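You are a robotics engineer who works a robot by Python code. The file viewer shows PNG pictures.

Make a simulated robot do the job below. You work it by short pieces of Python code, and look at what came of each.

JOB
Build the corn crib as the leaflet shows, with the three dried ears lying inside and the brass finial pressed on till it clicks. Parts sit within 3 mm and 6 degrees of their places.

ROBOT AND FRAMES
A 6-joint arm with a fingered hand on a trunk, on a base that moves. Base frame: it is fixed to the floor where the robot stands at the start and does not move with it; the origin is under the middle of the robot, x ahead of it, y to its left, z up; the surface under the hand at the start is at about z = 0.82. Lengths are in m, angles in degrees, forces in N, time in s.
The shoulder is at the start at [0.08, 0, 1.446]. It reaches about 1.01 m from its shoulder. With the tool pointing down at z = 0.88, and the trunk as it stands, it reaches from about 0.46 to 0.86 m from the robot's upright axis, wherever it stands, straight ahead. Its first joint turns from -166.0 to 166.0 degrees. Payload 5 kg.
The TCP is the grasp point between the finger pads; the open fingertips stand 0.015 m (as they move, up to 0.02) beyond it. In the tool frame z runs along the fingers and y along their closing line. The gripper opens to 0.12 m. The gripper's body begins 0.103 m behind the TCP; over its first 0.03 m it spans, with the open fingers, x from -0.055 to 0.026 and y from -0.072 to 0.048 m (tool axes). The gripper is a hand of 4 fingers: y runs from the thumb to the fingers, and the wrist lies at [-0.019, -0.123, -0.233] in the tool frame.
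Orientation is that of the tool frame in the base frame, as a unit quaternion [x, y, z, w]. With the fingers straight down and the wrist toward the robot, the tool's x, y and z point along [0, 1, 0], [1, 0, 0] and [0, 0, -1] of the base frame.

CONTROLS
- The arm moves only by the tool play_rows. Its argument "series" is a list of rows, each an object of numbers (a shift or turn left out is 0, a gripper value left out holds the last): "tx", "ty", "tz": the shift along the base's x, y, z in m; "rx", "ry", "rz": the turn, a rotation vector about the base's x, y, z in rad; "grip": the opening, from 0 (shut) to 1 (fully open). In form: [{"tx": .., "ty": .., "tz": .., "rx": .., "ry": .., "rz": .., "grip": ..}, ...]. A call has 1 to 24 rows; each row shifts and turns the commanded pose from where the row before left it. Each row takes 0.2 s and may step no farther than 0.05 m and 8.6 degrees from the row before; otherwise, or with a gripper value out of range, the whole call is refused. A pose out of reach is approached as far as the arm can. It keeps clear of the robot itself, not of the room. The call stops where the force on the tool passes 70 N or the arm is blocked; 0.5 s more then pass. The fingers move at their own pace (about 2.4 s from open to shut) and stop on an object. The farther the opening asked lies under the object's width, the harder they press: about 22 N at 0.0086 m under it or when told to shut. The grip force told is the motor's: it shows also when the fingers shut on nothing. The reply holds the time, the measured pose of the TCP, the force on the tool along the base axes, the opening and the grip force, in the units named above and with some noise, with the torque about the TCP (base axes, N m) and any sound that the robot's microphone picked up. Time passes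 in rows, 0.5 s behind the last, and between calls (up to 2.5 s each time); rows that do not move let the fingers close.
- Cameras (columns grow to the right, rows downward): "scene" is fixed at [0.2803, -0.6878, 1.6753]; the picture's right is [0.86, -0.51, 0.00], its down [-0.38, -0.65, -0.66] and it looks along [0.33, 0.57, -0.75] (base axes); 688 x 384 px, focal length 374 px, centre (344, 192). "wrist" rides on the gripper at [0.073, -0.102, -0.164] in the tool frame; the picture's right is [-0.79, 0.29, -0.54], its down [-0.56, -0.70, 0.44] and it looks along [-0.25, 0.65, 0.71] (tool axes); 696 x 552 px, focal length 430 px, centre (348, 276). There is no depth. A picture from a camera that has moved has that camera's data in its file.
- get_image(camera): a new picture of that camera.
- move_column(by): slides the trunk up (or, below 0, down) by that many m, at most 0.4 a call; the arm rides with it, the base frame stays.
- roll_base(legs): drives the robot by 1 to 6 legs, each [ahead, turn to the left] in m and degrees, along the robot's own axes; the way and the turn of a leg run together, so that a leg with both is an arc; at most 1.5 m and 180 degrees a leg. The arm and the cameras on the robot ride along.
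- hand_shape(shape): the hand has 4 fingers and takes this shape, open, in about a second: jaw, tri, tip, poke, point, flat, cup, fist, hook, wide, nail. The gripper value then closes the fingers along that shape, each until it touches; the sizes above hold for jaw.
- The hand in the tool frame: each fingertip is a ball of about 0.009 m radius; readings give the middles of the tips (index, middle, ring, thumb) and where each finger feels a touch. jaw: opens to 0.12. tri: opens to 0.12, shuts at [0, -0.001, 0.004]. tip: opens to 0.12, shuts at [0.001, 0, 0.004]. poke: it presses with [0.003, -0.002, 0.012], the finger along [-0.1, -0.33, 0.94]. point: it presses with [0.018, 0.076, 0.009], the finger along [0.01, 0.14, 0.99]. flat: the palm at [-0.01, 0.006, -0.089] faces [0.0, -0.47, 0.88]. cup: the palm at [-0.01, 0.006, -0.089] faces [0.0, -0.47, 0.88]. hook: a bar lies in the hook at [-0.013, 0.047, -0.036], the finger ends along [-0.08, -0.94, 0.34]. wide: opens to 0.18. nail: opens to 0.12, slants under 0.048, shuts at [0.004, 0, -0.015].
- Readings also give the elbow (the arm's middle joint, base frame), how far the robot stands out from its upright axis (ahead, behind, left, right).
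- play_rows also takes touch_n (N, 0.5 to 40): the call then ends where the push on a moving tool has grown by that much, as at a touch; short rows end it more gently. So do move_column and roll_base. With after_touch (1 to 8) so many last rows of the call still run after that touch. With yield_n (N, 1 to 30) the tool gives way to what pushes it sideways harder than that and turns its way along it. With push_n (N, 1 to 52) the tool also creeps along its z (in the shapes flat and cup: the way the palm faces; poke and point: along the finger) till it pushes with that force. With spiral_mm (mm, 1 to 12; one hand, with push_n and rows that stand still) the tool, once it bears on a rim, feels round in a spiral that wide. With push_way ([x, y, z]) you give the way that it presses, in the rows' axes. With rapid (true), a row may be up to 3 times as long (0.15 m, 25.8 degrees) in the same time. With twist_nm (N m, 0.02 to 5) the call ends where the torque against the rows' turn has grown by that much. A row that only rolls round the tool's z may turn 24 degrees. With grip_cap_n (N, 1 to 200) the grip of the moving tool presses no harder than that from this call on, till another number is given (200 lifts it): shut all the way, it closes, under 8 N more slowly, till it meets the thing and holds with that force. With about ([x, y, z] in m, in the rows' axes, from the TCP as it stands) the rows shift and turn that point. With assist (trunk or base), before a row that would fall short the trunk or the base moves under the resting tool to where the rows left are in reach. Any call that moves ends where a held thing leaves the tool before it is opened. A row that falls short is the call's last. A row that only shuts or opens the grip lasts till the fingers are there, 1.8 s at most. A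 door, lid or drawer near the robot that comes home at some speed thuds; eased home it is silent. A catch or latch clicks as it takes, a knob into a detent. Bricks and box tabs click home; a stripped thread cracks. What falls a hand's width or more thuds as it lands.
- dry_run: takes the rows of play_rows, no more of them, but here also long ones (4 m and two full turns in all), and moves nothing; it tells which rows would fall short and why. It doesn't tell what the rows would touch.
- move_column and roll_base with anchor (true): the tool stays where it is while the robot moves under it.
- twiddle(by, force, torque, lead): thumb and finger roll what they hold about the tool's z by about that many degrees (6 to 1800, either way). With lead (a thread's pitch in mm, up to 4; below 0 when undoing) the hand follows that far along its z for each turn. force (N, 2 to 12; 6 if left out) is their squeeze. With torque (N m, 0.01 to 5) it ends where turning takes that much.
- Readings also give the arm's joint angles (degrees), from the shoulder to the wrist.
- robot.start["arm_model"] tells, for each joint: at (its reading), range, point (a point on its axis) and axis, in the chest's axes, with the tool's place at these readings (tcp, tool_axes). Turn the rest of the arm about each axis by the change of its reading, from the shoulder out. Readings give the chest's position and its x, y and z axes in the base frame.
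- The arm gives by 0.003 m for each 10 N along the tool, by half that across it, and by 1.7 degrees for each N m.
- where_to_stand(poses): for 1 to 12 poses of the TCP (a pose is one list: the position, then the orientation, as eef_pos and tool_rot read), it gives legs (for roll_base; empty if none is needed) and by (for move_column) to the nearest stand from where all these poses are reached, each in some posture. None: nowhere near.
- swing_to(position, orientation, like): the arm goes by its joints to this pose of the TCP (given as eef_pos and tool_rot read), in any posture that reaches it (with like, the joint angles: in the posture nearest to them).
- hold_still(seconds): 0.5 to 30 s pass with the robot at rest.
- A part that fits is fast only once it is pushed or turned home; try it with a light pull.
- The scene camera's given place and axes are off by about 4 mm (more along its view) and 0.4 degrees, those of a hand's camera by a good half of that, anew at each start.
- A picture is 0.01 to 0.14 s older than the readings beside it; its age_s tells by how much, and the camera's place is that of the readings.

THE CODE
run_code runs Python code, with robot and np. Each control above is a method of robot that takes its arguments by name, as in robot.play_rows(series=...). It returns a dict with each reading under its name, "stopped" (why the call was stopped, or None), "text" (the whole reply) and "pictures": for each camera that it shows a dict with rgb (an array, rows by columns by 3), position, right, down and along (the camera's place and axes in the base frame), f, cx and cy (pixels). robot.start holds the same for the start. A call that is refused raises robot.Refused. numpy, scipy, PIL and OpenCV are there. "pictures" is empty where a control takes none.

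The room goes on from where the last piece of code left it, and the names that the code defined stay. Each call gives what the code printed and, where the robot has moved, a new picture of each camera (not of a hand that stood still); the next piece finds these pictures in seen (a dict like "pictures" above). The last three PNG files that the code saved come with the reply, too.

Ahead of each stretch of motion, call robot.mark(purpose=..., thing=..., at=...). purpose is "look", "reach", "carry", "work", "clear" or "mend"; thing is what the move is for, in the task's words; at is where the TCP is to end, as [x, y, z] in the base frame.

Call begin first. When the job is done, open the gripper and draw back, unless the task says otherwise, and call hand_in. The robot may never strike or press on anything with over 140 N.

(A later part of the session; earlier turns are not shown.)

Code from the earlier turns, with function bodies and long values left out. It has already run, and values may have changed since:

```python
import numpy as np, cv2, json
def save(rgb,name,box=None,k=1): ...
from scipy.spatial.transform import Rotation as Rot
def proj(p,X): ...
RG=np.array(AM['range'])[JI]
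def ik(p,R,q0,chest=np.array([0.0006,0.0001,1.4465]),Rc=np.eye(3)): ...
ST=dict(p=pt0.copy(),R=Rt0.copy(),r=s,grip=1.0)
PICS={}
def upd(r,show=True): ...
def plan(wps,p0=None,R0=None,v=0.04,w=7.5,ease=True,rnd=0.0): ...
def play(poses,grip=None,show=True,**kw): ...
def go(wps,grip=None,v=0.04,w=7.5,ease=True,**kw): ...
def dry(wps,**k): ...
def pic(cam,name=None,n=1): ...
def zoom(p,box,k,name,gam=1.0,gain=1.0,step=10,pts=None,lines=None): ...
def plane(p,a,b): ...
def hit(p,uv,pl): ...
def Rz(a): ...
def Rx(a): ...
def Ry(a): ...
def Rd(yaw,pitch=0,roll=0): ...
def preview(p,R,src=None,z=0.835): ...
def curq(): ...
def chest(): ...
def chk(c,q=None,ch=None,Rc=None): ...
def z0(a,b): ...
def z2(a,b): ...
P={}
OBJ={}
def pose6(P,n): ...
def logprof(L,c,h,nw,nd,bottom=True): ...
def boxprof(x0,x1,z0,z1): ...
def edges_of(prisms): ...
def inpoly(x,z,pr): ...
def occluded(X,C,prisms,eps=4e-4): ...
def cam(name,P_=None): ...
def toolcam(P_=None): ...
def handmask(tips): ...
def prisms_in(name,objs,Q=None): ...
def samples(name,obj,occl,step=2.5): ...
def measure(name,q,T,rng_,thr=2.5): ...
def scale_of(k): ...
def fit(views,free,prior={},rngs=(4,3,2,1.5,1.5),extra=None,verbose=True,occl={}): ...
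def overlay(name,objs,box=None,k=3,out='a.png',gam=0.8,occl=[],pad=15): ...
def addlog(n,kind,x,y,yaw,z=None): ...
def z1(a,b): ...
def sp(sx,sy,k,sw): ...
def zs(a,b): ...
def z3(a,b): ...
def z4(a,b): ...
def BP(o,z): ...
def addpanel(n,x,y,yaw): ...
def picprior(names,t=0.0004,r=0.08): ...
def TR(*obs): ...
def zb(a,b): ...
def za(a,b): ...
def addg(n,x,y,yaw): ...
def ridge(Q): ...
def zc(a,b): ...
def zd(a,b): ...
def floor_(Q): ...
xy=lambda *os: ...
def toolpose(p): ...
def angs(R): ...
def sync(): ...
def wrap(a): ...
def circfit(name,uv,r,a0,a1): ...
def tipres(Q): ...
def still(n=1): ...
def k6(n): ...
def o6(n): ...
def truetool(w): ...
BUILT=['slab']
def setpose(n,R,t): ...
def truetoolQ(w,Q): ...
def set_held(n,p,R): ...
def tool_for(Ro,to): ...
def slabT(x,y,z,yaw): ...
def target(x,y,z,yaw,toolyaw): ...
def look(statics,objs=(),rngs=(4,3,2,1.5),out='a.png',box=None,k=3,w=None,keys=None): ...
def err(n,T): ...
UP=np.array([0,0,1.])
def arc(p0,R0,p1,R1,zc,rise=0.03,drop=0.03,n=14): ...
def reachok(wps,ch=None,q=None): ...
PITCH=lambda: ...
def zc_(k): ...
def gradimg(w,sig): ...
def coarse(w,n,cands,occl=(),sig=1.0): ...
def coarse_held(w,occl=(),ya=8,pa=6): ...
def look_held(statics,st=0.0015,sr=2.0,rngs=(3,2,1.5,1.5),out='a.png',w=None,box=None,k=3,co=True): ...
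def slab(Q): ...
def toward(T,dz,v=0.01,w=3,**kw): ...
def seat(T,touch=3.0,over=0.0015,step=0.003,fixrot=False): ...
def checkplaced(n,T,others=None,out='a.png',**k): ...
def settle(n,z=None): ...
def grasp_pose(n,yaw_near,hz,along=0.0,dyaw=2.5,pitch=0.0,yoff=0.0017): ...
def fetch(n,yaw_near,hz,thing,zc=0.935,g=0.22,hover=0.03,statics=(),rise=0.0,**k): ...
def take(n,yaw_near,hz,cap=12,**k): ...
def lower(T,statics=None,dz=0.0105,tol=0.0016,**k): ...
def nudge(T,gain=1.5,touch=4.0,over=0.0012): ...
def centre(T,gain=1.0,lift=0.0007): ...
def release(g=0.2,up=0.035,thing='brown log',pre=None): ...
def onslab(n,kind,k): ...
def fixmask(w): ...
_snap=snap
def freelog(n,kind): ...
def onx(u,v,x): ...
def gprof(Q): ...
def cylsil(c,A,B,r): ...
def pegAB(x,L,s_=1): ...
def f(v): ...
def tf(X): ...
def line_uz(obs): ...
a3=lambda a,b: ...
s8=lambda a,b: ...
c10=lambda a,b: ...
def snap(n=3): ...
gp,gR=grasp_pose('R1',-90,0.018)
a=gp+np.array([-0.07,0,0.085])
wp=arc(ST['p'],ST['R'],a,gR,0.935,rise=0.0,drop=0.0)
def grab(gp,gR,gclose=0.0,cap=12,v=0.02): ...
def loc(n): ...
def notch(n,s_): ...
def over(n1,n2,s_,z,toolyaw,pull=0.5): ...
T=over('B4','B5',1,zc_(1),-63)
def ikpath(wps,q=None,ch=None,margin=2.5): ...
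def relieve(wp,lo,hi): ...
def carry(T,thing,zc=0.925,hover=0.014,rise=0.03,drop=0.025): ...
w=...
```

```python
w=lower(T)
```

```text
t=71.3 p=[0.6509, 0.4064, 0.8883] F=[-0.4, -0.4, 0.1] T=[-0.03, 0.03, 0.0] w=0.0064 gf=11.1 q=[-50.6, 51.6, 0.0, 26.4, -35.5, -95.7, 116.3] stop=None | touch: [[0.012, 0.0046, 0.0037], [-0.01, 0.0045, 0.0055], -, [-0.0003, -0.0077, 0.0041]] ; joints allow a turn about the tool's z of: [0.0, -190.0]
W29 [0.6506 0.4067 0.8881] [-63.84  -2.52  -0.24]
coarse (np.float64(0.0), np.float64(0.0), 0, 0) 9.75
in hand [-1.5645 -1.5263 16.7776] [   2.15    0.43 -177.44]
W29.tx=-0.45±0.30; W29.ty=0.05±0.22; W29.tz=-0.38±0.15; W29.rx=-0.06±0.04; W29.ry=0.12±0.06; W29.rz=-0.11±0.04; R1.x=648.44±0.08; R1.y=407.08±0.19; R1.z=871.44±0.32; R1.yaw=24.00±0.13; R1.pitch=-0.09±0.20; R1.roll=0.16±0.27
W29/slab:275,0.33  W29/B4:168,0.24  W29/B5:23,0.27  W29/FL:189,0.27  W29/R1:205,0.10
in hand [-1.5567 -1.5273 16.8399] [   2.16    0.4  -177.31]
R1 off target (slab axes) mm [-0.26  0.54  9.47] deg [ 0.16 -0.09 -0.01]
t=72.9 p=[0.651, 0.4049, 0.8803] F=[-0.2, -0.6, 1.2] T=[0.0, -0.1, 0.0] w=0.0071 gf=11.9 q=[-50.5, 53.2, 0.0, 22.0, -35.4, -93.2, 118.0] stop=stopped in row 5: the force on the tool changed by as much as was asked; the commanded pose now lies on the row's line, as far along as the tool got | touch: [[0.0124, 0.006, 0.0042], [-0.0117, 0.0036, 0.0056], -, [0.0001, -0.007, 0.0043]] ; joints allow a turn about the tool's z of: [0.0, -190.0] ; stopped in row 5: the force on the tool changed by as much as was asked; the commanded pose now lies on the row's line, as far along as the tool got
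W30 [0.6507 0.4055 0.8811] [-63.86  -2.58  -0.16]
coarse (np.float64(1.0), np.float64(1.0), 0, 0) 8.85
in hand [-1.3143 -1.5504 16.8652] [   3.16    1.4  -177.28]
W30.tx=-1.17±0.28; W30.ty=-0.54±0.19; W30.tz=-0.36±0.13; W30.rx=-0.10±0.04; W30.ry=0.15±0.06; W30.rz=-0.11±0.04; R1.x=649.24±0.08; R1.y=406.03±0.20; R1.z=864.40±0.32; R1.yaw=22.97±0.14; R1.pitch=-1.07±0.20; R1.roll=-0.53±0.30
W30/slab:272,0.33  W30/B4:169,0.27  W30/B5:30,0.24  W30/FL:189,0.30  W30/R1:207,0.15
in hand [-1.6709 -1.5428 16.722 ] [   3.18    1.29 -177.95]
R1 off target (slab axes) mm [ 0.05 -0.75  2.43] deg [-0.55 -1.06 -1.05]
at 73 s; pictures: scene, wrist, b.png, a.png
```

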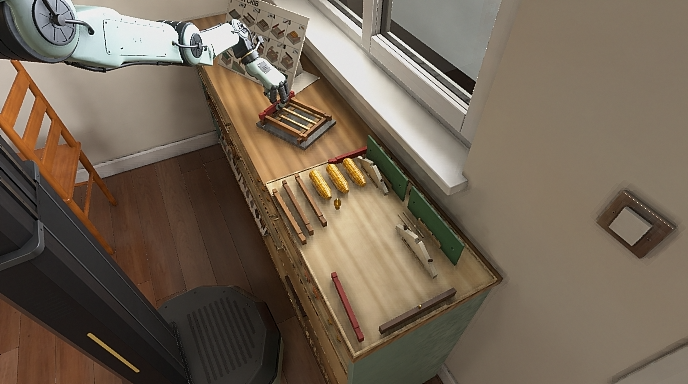

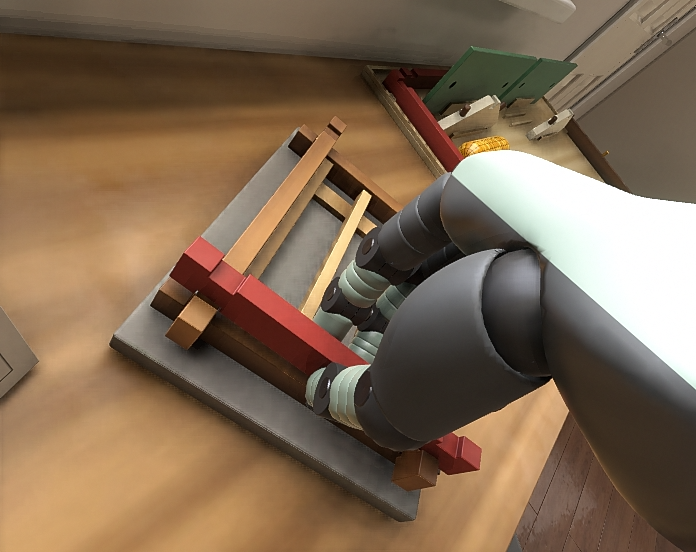

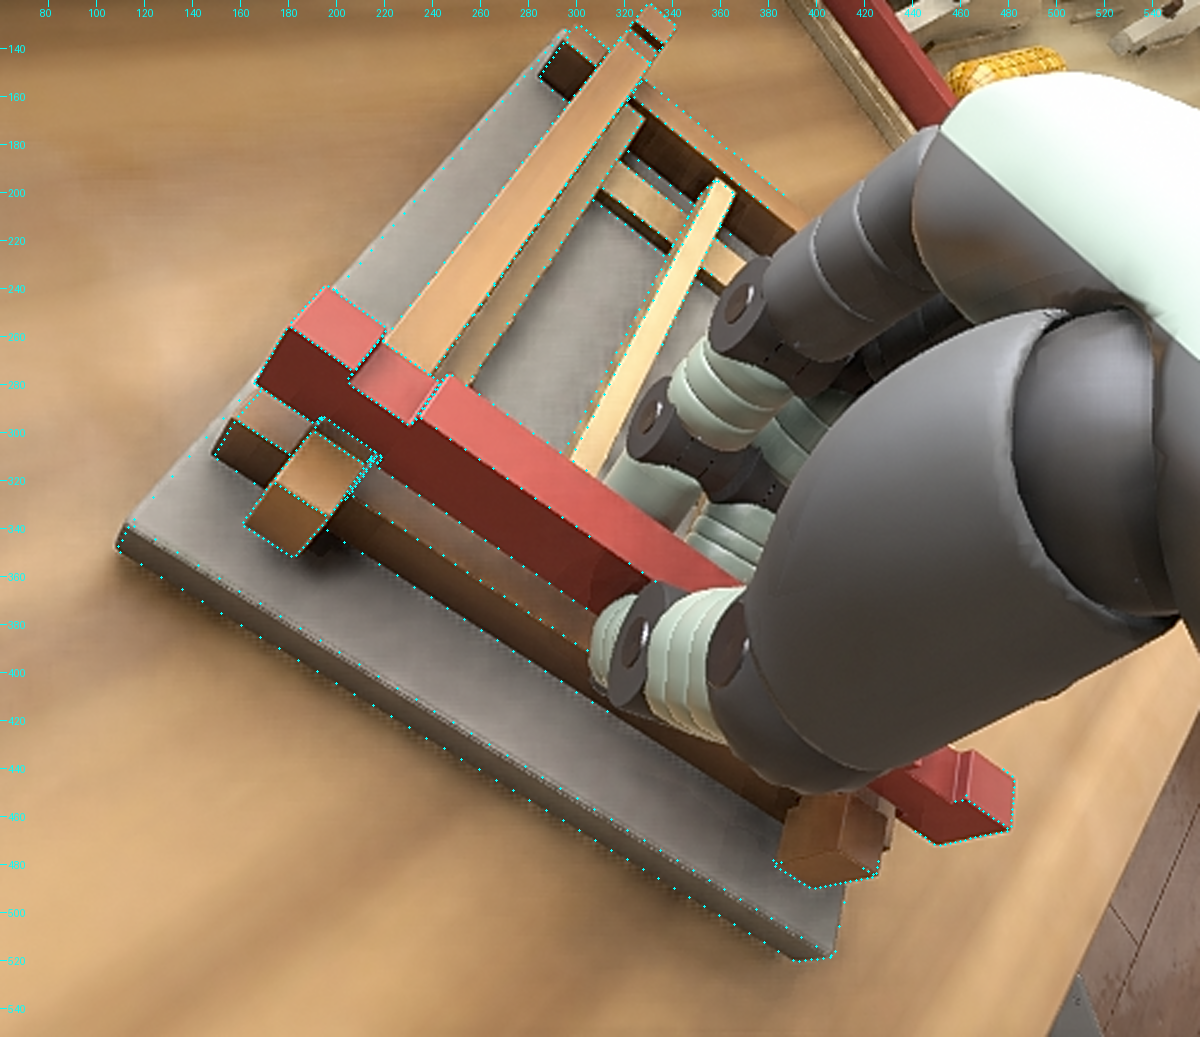

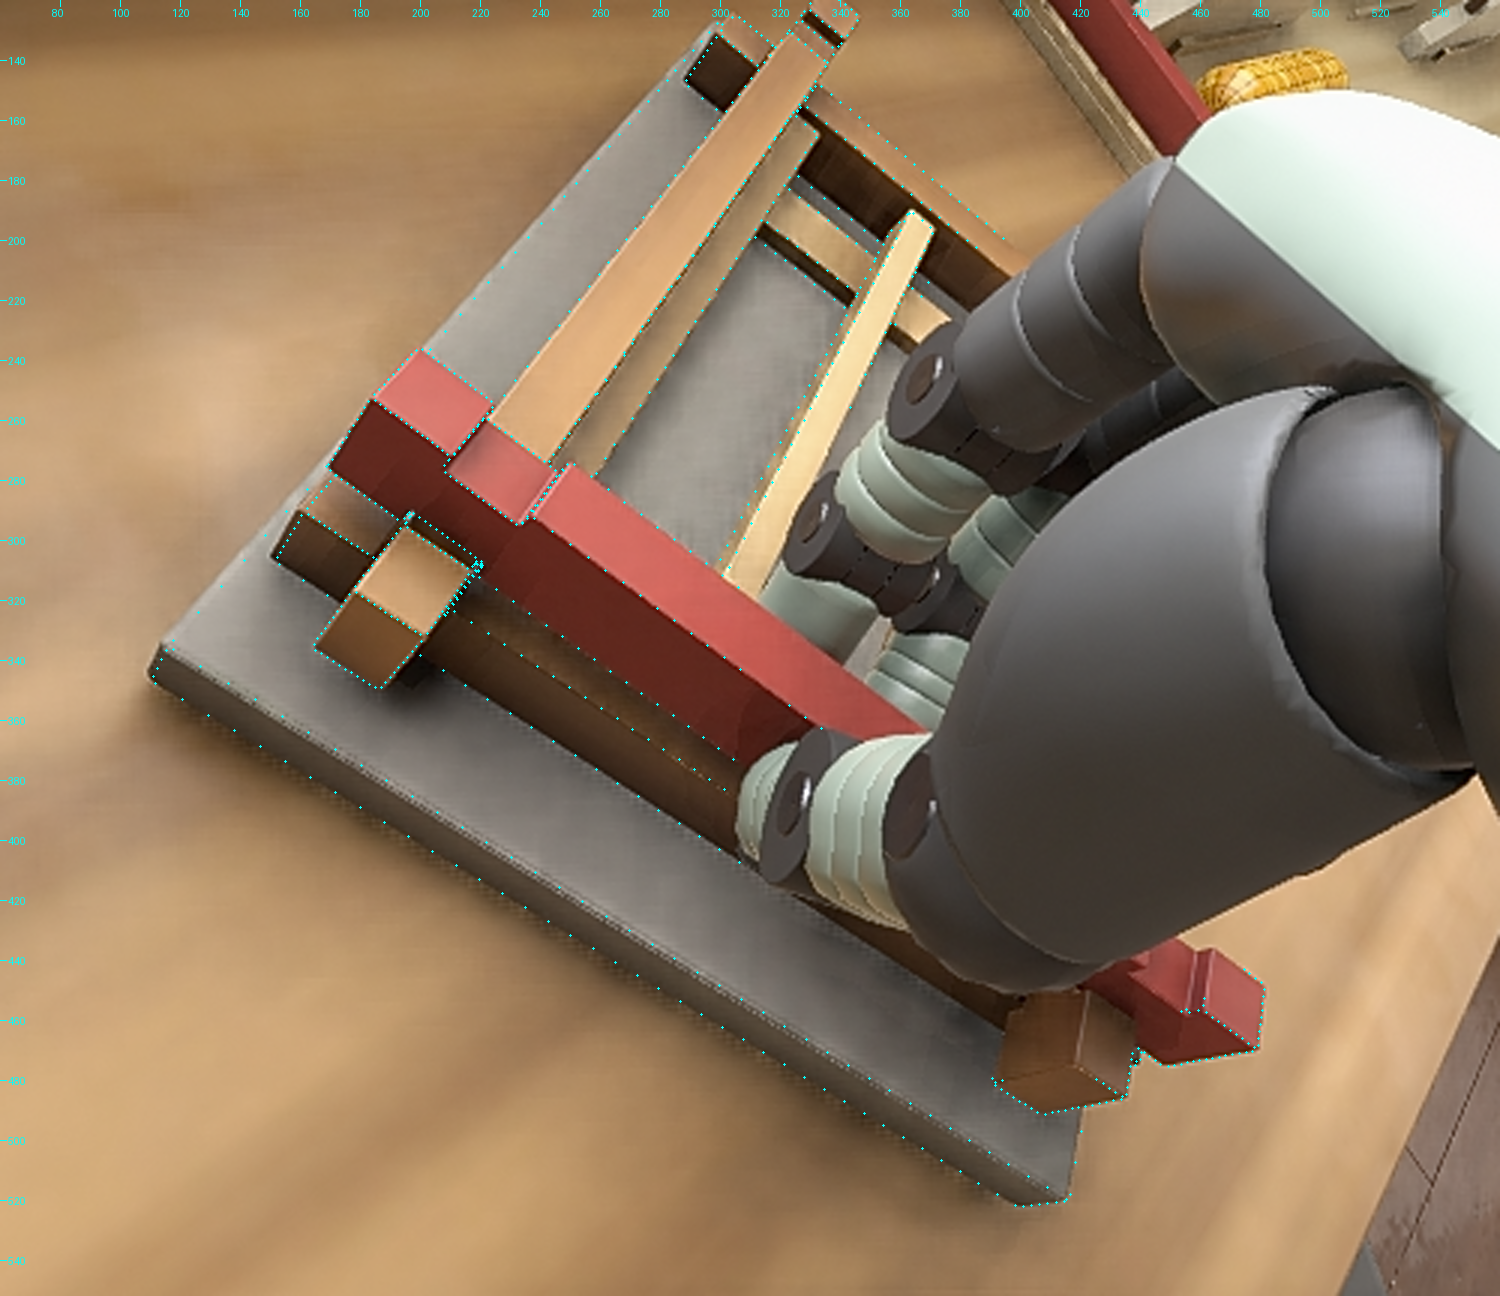

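```python
nudge(T,gain=1.15);w=look_held(BUILT);err('R1',T)
```

```text
t=74.7 p=[0.6521, 0.4048, 0.878] F=[0.3, 0.6, 1.3] T=[0.0, 0.06, 0.02] w=0.0068 gf=12.0 q=[-50.6, 52.2, 0.0, 23.5, -35.7, -93.2, 116.9] stop=stopped in row 4: the force on the tool changed by as much as was asked; the commanded pose now lies on the row's line, as far along as the tool got | touch: [[0.0116, 0.0058, 0.004], [-0.0109, 0.0045, 0.0055], -, [-0.0005, -0.0073, 0.0036]] ; joints allow a turn about the tool's z of: [0.0, -190.0] ; stopped in row 4: the force on the tool changed by as much as was asked; the commanded pose now lies on the row's line, as far along as the tool got
W31 [0.6522 0.4054 0.8785] [-62.76  -2.58  -0.16]
coarse (np.float64(-0.5), np.float64(-1.0), 0, 0) 9.17
in hand [-1.8973 -1.5263 16.6909] [   2.68    0.3  -178.01]
W31.tx=-0.39±0.28; W31.ty=-0.16±0.19; W31.tz=-1.16±0.13; W31.rx=-0.23±0.04; W31.ry=0.18±0.06; W31.rz=-0.02±0.04; R1.x=649.21±0.08; R1.y=406.55±0.19; R1.z=862.56±0.30; R1.yaw=23.96±0.14; R1.pitch=0.40±0.20; R1.roll=0.38±0.30
W31/slab:256,0.35  W31/B4:168,0.20  W31/B5:33,0.34  W31/FL:193,0.36  W31/R1:196,0.13
in hand [-1.7597 -1.8239 16.6016] [   3.07   -0.18 -177.11]
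R1 off target (slab axes) mm [ 0.23 -0.26  0.6 ] deg [ 0.38  0.4  -0.05]
at 75 s; pictures: scene, wrist, a.png
```

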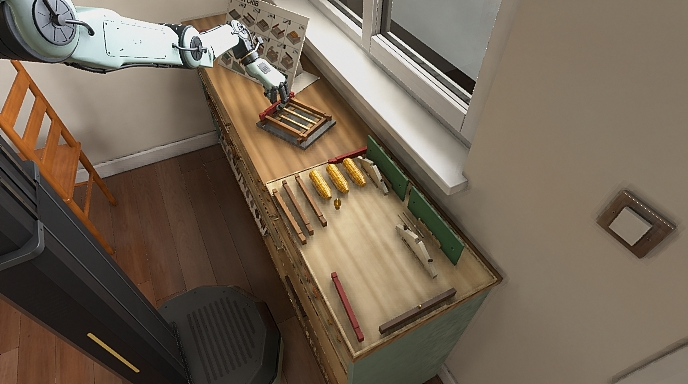

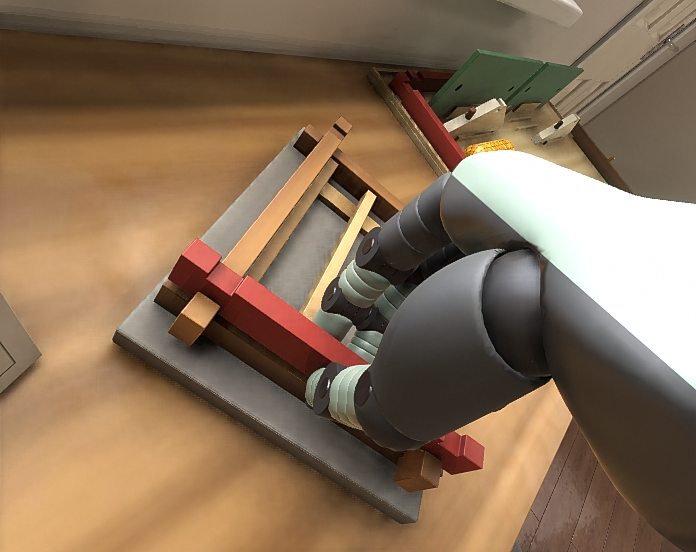

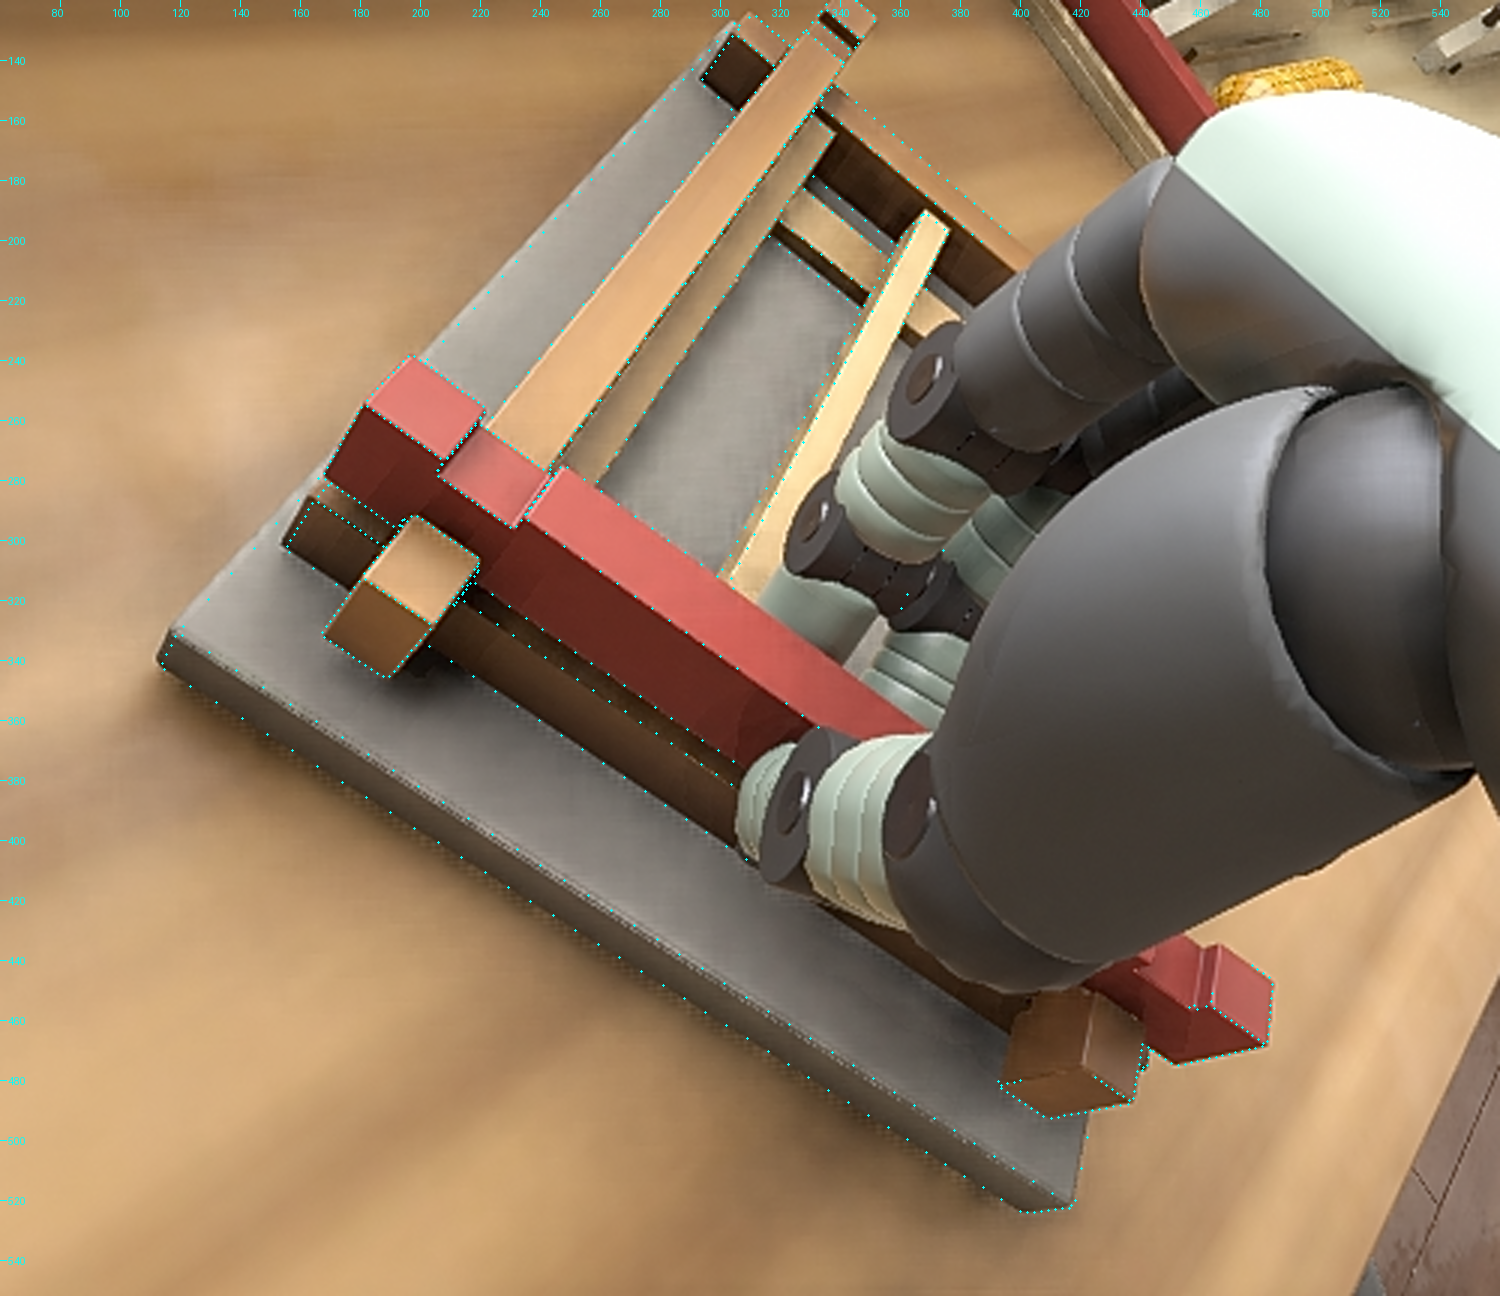

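```python
def fetch(n,yaw_near,hz,thing,zc=0.925,g=0.22,hover=0.03,statics=(),rise=0.0,**k):
    gp,gR=grasp_pose(n,yaw_near,hz,**k);wp=relieve(arc(ST['p'],ST['R'],gp+UP*hover,gR,zc,rise=rise,drop=0.02),0,10)
    if wp is None or not reachok(wp+[(gp,gR)]): return None
    robot.mark(purpose='reach',thing=thing,at=gp.tolist());go(wp,grip=g)
    return look(statics,[n],box=(0,100,560,552),k=2.6)
release(thing='red log',up=0.03);w=checkplaced('R1',T,out='b.png',k=2);settle('R1',T[1][2])
w=fetch('R2',0,0.018,'red log',statics=['G2','RG','P2'],dyaw=3.2,yoff=0.0014)
```

```text
t=77.2 p=[0.6511, 0.4053, 0.9091] F=[-0.4, -1.4, 0.6] T=[-0.01, -0.02, -0.02] w=0.0227 gf=0.1 q=[-50.7, 48.4, 0.0, 36.5, -36.3, -100.7, 111.5] stop=None | joints allow a turn about the tool's z of: [0.0, -190.0]
W32 [0.6511 0.4061 0.9089] [-62.87  -2.5   -0.16]
W32.tx=-1.03±0.33; W32.ty=-0.13±0.22; W32.tz=-0.85±0.13; W32.rx=-0.09±0.04; W32.ry=0.16±0.06; W32.rz=-0.05±0.04; R1.x=649.28±0.10; R1.y=406.40±0.22; R1.z=862.20±0.40; R1.yaw=23.88±0.16; R1.pitch=0.41±0.28; R1.roll=0.50±0.30
W32/slab:259,0.29  W32/B4:158,0.19  W32/B5:40,0.22  W32/FL:281,0.34  W32/R1:184,0.12
R1 off target (slab axes) mm [ 0.23 -0.43  0.23] deg [ 0.51  0.41 -0.13]
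ik err 0.0 qmin [ -51.  -11.   41.  -41. -108.  -55.] qmax [ 60.  47. 127.  30. -80. 109.] end [ 60.   7.  96.  30. -80. -55.]
t=82.1 p=[0.4888, -0.3617, 0.8762] F=[-0.6, 0.0, 1.4] T=[-0.01, -0.02, 0.0] w=0.0262 gf=0.0 q=[60.4, 7.8, 0.0, 99.0, 30.1, -85.0, -52.6] stop=None | joints allow a turn about the tool's z of: [140.0, -70.0]
W33 [ 0.4886 -0.3613  0.8765] [-4.6   0.1   0.23]
W33.tx=0.57±0.50; W33.ty=-0.23±0.46; W33.tz=0.43±0.31; W33.rx=0.01±0.06; W33.ry=-0.03±0.07; W33.rz=0.04±0.04; R2.x=485.90±0.29; R2.y=-361.79±0.31; R2.yaw=-98.48±0.08
W33/G2:267,0.15  W33/P2:81,0.08  W33/R2:193,0.25
at 82 s; pictures: scene, wrist, b.png, a.png
```

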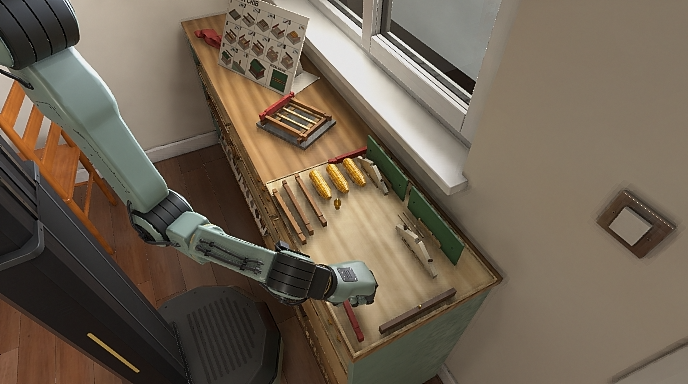

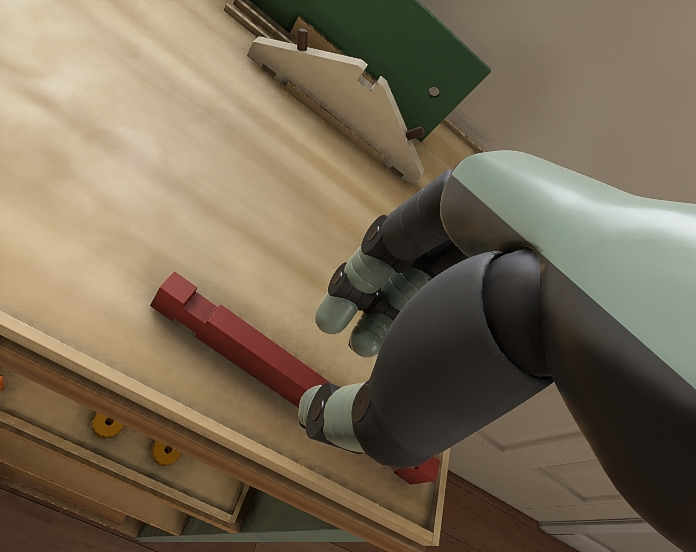

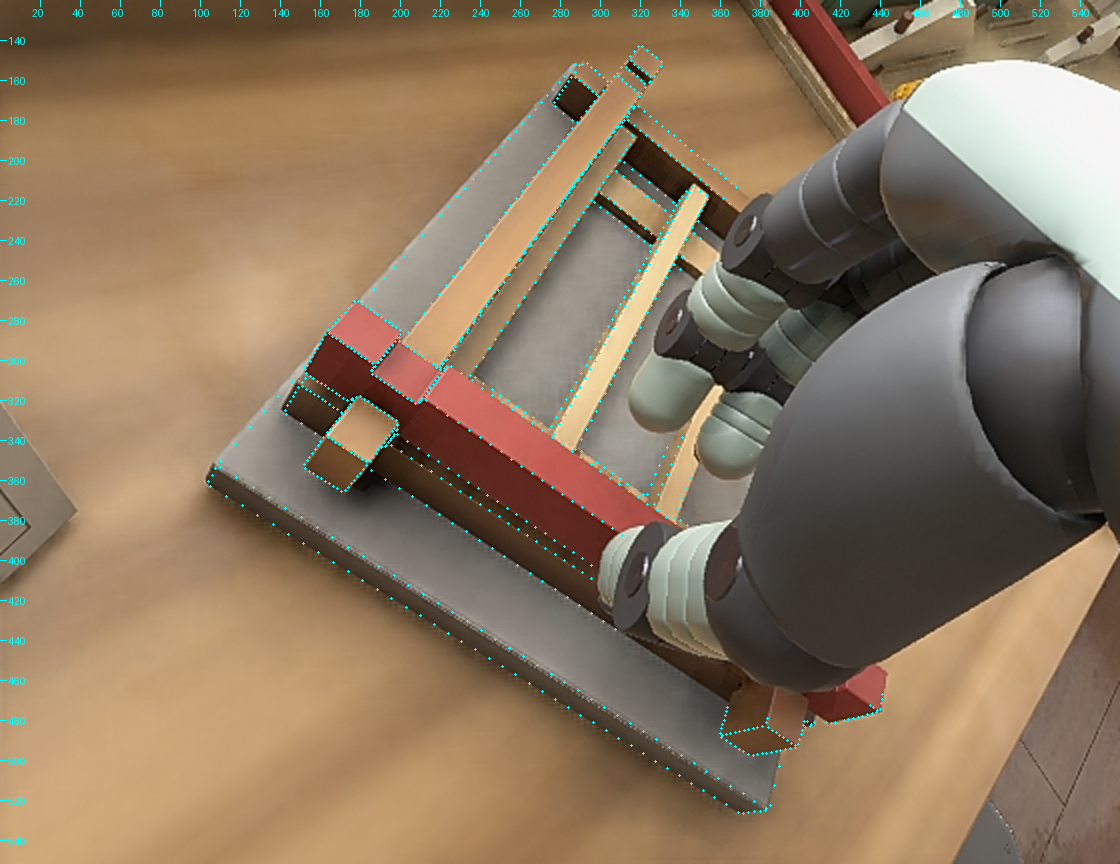

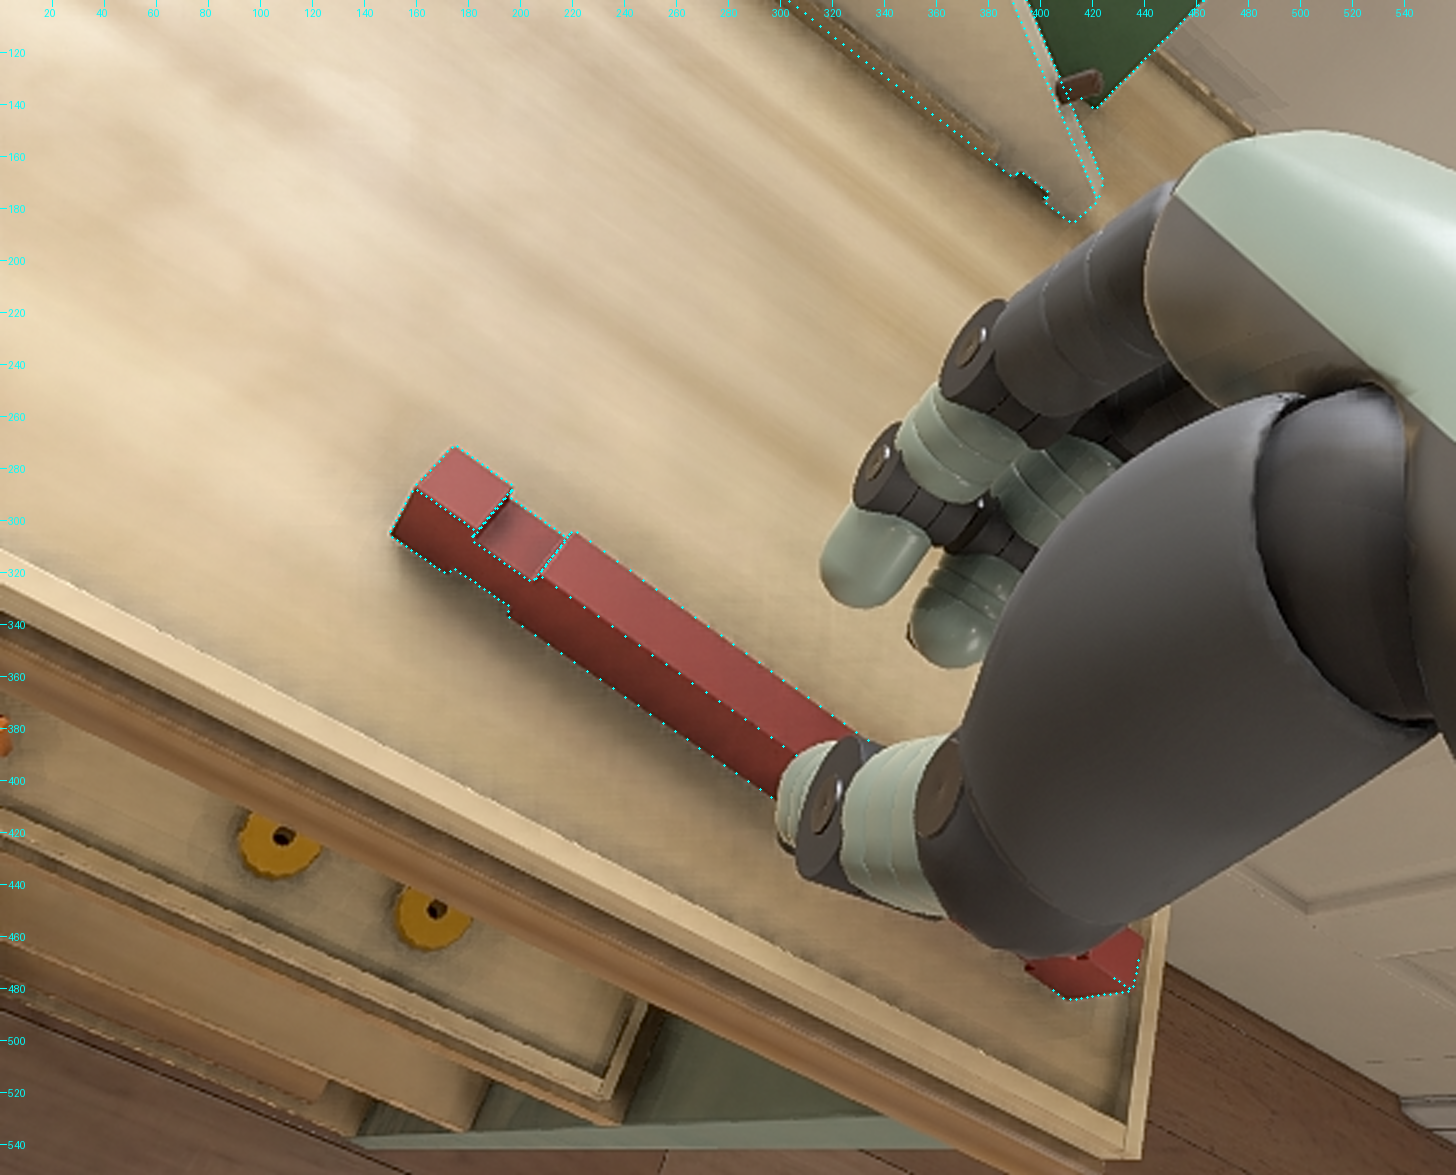

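```python
w=take('R2',0,0.018,dyaw=3.2,yoff=0.0014)
look_held(['G2','P2'],w=w,out=None)
T=over('B4','B5',-1,zc_(1),-63)
if ST['r']['gripper_width']>0.003 and carry(T,'red log',rise=0.03,zc=0.92,drop=0.015):
    w=look_held(BUILT,box=(0,100,560,552),k=2.7);err('R2',T)
```

```text
t=84.4 p=[0.4859, -0.3631, 0.8447] F=[-0.4, 0.7, 0.2] T=[-0.01, -0.03, -0.02] w=0.0073 gf=12.3 q=[60.5, 6.4, 0.0, 95.7, 30.1, -80.1, -55.0] stop=None | mean force: [-0.25, 0.0, 0.27] ; touch: [[0.0115, 0.0066, 0.0045], [-0.0112, 0.0064, 0.0041], -, [0.0002, -0.0058, 0.0043]] ; joints allow a turn about the tool's z of: [150.0, -80.0]
W34 [ 0.4861 -0.3622  0.8454] [-5.1  -0.16 -0.37]
in hand [ 0.4738 -0.2723 17.0703] [-176.63   -0.36  179.82]
coarse (np.float64(-0.5), np.float64(0.0), -0.001, 0) 8.14
in hand [-0.5286 -0.2764 17.0703] [-177.13   -0.36  179.82]
W34.tx=0.42±0.53; W34.ty=-0.38±0.56; W34.tz=-0.55±0.42; W34.rx=0.02±0.08; W34.ry=0.02±0.08; W34.rz=0.00±0.05; R2.x=485.93±0.41; R2.y=-362.64±0.30; R2.z=827.83±0.50; R2.yaw=-98.21±0.15; R2.pitch=-0.59±0.23; R2.roll=-2.58±0.31
W34/G2:268,0.17  W34/P2:49,0.05  W34/R2:201,0.19
in hand [-0.3805 -0.2818 18.4186] [-176.89    0.22  177.21]
notches [ 68.6181 -85.4349] [-67.9758 -84.7615] -> [  0.1606 -85.0596] -0.28
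ik err 0.0 qmin [ -37.   -6.   56.  -41. -103.  -52.] qmax [ 60.  35. 122.  30. -79.  96.] end [-37.  35.  56. -40. -97.  96.]
t=88.9 p=[0.7182, 0.252, 0.8941] F=[0.4, 0.4, -0.3] T=[0.02, 0.02, 0.0] w=0.0075 gf=12.0 q=[-36.6, 34.8, 0.0, 59.6, -39.8, -99.2, 94.7] stop=None | touch: [[0.0111, 0.0072, 0.0048], [-0.0111, 0.006, 0.0042], -, [-0.0002, -0.0046, 0.0047]] ; joints allow a turn about the tool's z of: [30.0, -190.0]
W35 [0.7178 0.2523 0.8947] [-62.94  -2.85   0.37]
coarse (np.float64(-2.0), np.float64(-1.0), 0, 0.001) 9.35
in hand [-0.6328  0.7401 18.4099] [-178.89    1.22  177.26]
W35.tx=0.26±0.35; W35.ty=0.84±0.39; W35.tz=0.58±0.24; W35.rx=-0.04±0.10; W35.ry=-0.11±0.09; W35.rz=-0.02±0.06; R2.x=717.34±0.10; R2.y=251.35±0.21; R2.z=875.73±0.33; R2.yaw=-154.16±0.15; R2.pitch=-0.46±0.22; R2.roll=-0.17±0.31
W35/slab:89,0.60  W35/B4:42,0.53  W35/B5:16,0.26  W35/FL:292,0.17  W35/R2:195,0.13
in hand [-0.4006  0.0417 18.0912] [-178.76    0.94  177.09]
R2 off target (slab axes) mm [-1.35  0.29 13.76] deg [0.16 0.46 1.83]
at 89 s; pictures: scene, wrist, a.png
```

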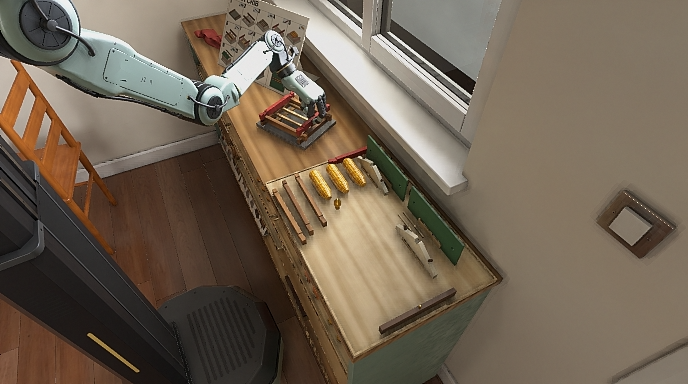

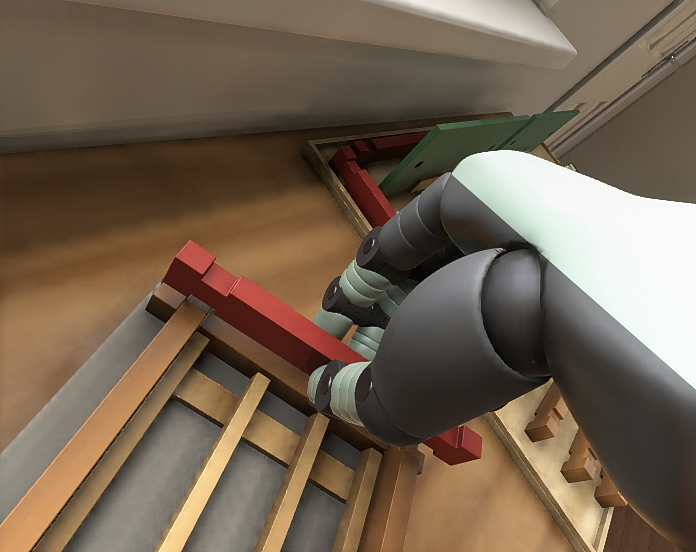

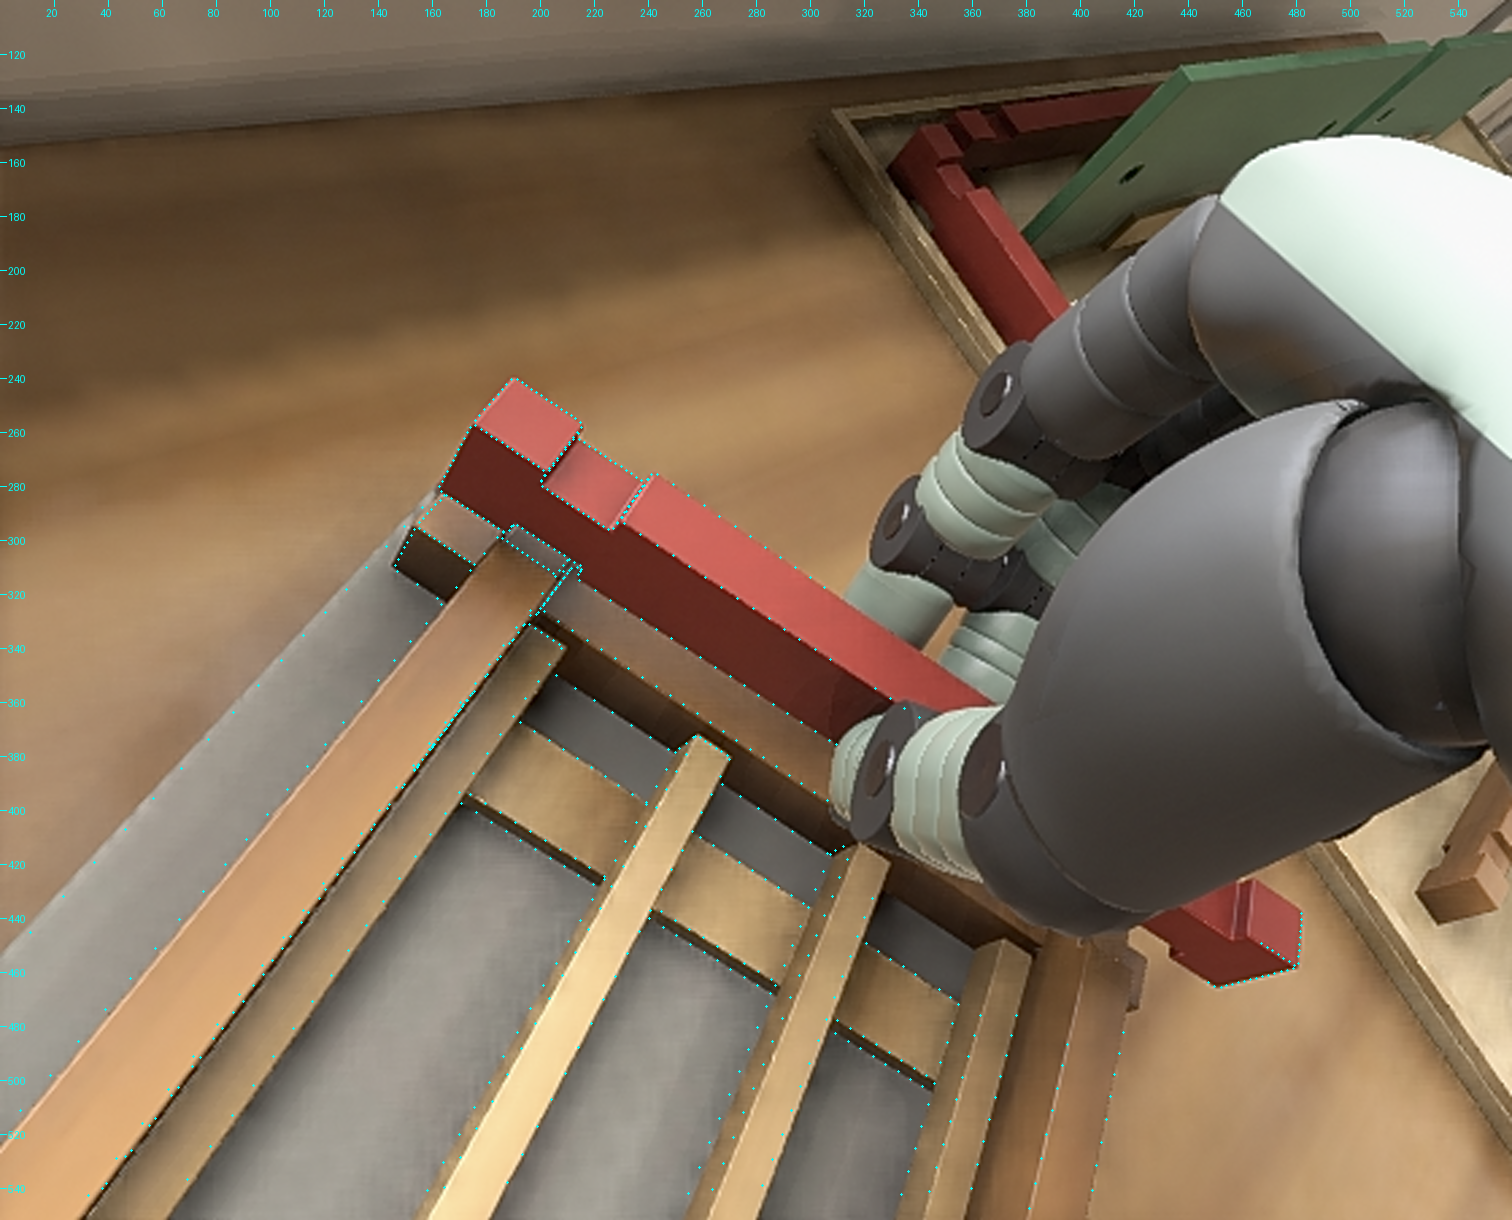

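```python
def samples(name,obj,occl,step=2.5):
    c=cam(name);E=edges_of(OBJ[obj](P));idx=[];ts=[];H,Wd=c['rgb'].shape[:2];tt=np.linspace(0,1,41)
    X=E[:,0,None]+(E[:,1]-E[:,0])[:,None]*tt[None,:,None];dep=(X-c['position'])@c['along'];uv=proj(c,X)
    ins=(dep>0.03)&(uv[...,0]>-20)&(uv[...,0]<Wd+20)&(uv[...,1]>-20)&(uv[...,1]<H+20);Ts=[]
    for i in np.where(ins.sum(1)>=2)[0]:
        j=np.where(ins[i])[0];a,b=j[0],j[-1];d=uv[i,b]-uv[i,a];L=np.linalg.norm(d)
        if L<3.5: continue
        n=int(min(40,max(2,(L-3)/step)));m=1.5/L;idx+=[i]*n;ts+=list(tt[a]+(tt[b]-tt[a])*np.linspace(m,1-m,n));Ts+=[d/L]*n
    idx=np.array(idx,int);ts=np.array(ts)
    if len(idx)==0: return idx,ts,np.zeros((0,2)),np.zeros((0,2))
    X=E[idx,0]+(E[idx,1]-E[idx,0])*ts[:,None];q=proj(c,X);T_=np.array(Ts)
    k=(q[:,0]>4)&(q[:,0]<Wd-4)&(q[:,1]>4)&(q[:,1]<H-4);m=PICS[name].get('mask')
    if m is not None: k[k]&=m[q[k,1].astype(int),q[k,0].astype(int)]>0
    if k.any(): k[k]&=~occluded(X[k],c['position'],occl)
    return idx[k],ts[k],q[k],T_[k]
def fixmask(w):
    tips=np.array(PICS[w]['tips']);a=(tips[3,1]+0.014)/(-0.0238)
    A=np.array([(305,402),(308,380),(322,368),(334,361),(368,364),(372,360),(440,434),(420,446),(400,448),(380,441),(364,429),(330,419),(312,410)],float)
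    B=np.array([(287,445),(290,425),(305,414),(320,412),(355,408),(367,398),(440,474),(425,488),(402,493),(380,489),(360,489),(325,483),(297,470)],float)
    C=A+(B-A)*a;m=np.zeros((552,696),np.uint8)
    poly=np.r_[C[:6],[(380,335),(410,295),(385,222),(448,170),(470,153),(500,149),(535,154),(600,187),(696,197),(696,552),(665,545),(620,505),(549,379)],C[6:]]
    cv2.fillPoly(m,[poly.round().astype(int)],255);cv2.circle(m,(505,400),14,255,-1);c=toolcam();uv=proj(c,tips[:2])
    b=(tips[0,1]-0.013)/0.024;dip=np.array([337,294])+b*np.array([17,-30]);pip=np.array([378,255])+b*np.array([12,-30])
    for off,tp in((np.array([0,0]),uv[0]),(np.array([33,24]),uv[1])):
        ch=[tp+[-1,1],dip+off+[5,3],pip+off,np.array([455,195])+off]
        for (u,v_),r in zip(zip(ch[:-1],ch[1:]),(38,44,46)): cv2.line(m,tuple(int(x) for x in u),tuple(int(x) for x in v_),255,r)
    m=cv2.dilate(m,np.ones((7,7),np.uint8));PICS[w]['mask']=255-m
fixmask(w);fixmask('W32');PP=picprior([w,'W32','W25'],0.0008,0.15);fixmask('W25')
fit({w:BUILT,'W32':BUILT,'W25':['slab','B4','B5','FL']},xy('FL','B4','B5')+list(PP),PP,rngs=(2,1.5),occl={w:['R2']})
print([(n,(loc(n)*1000).round(2)) for n in BUILT])
look_held(BUILT,w=w,co=False,box=(0,100,560,552),k=2.7);T=over('B4','B5',-1,zc_(1),-63);err('R2',T)
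im=PICS[w]['rgb'].copy();im[PICS[w]['mask']==0]*=0.5;save(im,'b.png')
```

```text
FL.x=683.71±0.05; FL.y=330.20±0.04; FL.yaw=114.20±0.03; B4.x=745.69±0.05; B4.y=356.56±0.07; B4.yaw=114.00±0.04; B5.x=621.31±0.06; B5.y=301.40±0.06; B5.yaw=114.23±0.04; W35.tx=-0.14±0.30; W35.ty=0.71±0.36; W35.tz=0.93±0.21; W35.rx=-0.15±0.09; W35.ry=0.06±0.07; W35.rz=-0.01±0.05; W32.tx=-1.42±0.26; W32.ty=0.13±0.18; W32.tz=-0.44±0.11; W32.rx=-0.11±0.04; W32.ry=0.29±0.05; W32.rz=0.03±0.04; W25.tx=-0.63±0.30; W25.ty=-0.31±0.20; W25.tz=-0.17±0.09; W25.rx=0.11±0.05; W25.ry=0.05±0.06; W25.rz=0.04±0.04
W35/slab:140,0.42  W35/B4:75,0.38  W35/B5:78,0.23  W35/FL:480,0.17  W32/slab:280,0.30  W32/B4:158,0.18  W32/B5:54,0.18  W32/FL:236,0.28  W32/R1:191,0.23  W25/slab:309,0.27  W25/B4:102,0.25  W25/B5:212,0.39  W25/FL:378,0.37
[('slab', array([0., 0., 0.])), ('B4', array([67.83, -0.45, 10.19])), ('B5', array([-68.23,   0.27,  10.19])), ('FL', array([0.49, 0.94, 0.  ])), ('R1', array([ 0.35, 84.55, 23.71]))]
W35.tx=-0.41±0.29; W35.ty=0.51±0.35; W35.tz=1.06±0.20; W35.rx=-0.20±0.09; W35.ry=0.12±0.07; W35.rz=-0.05±0.05; R2.x=716.99±0.08; R2.y=251.10±0.19; R2.z=875.51±0.28; R2.yaw=-154.30±0.14; R2.pitch=-0.53±0.21; R2.roll=-0.02±0.30
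W35/slab:153,0.45  W35/B4:90,0.45  W35/B5:78,0.23  W35/FL:439,0.19  W35/R2:231,0.16
in hand [-0.3753 -0.019  18.0278] [-178.79    0.79  177.25]
notches [ 67.5076 -85.4724] [-68.2204 -84.7499] -> [ -0.1782 -85.066 ] -0.3
R2 off target (slab axes) mm [-1.43  0.21 13.54] deg [0.01 0.53 1.71]
at 89 s; pictures: a.png, b.png
```

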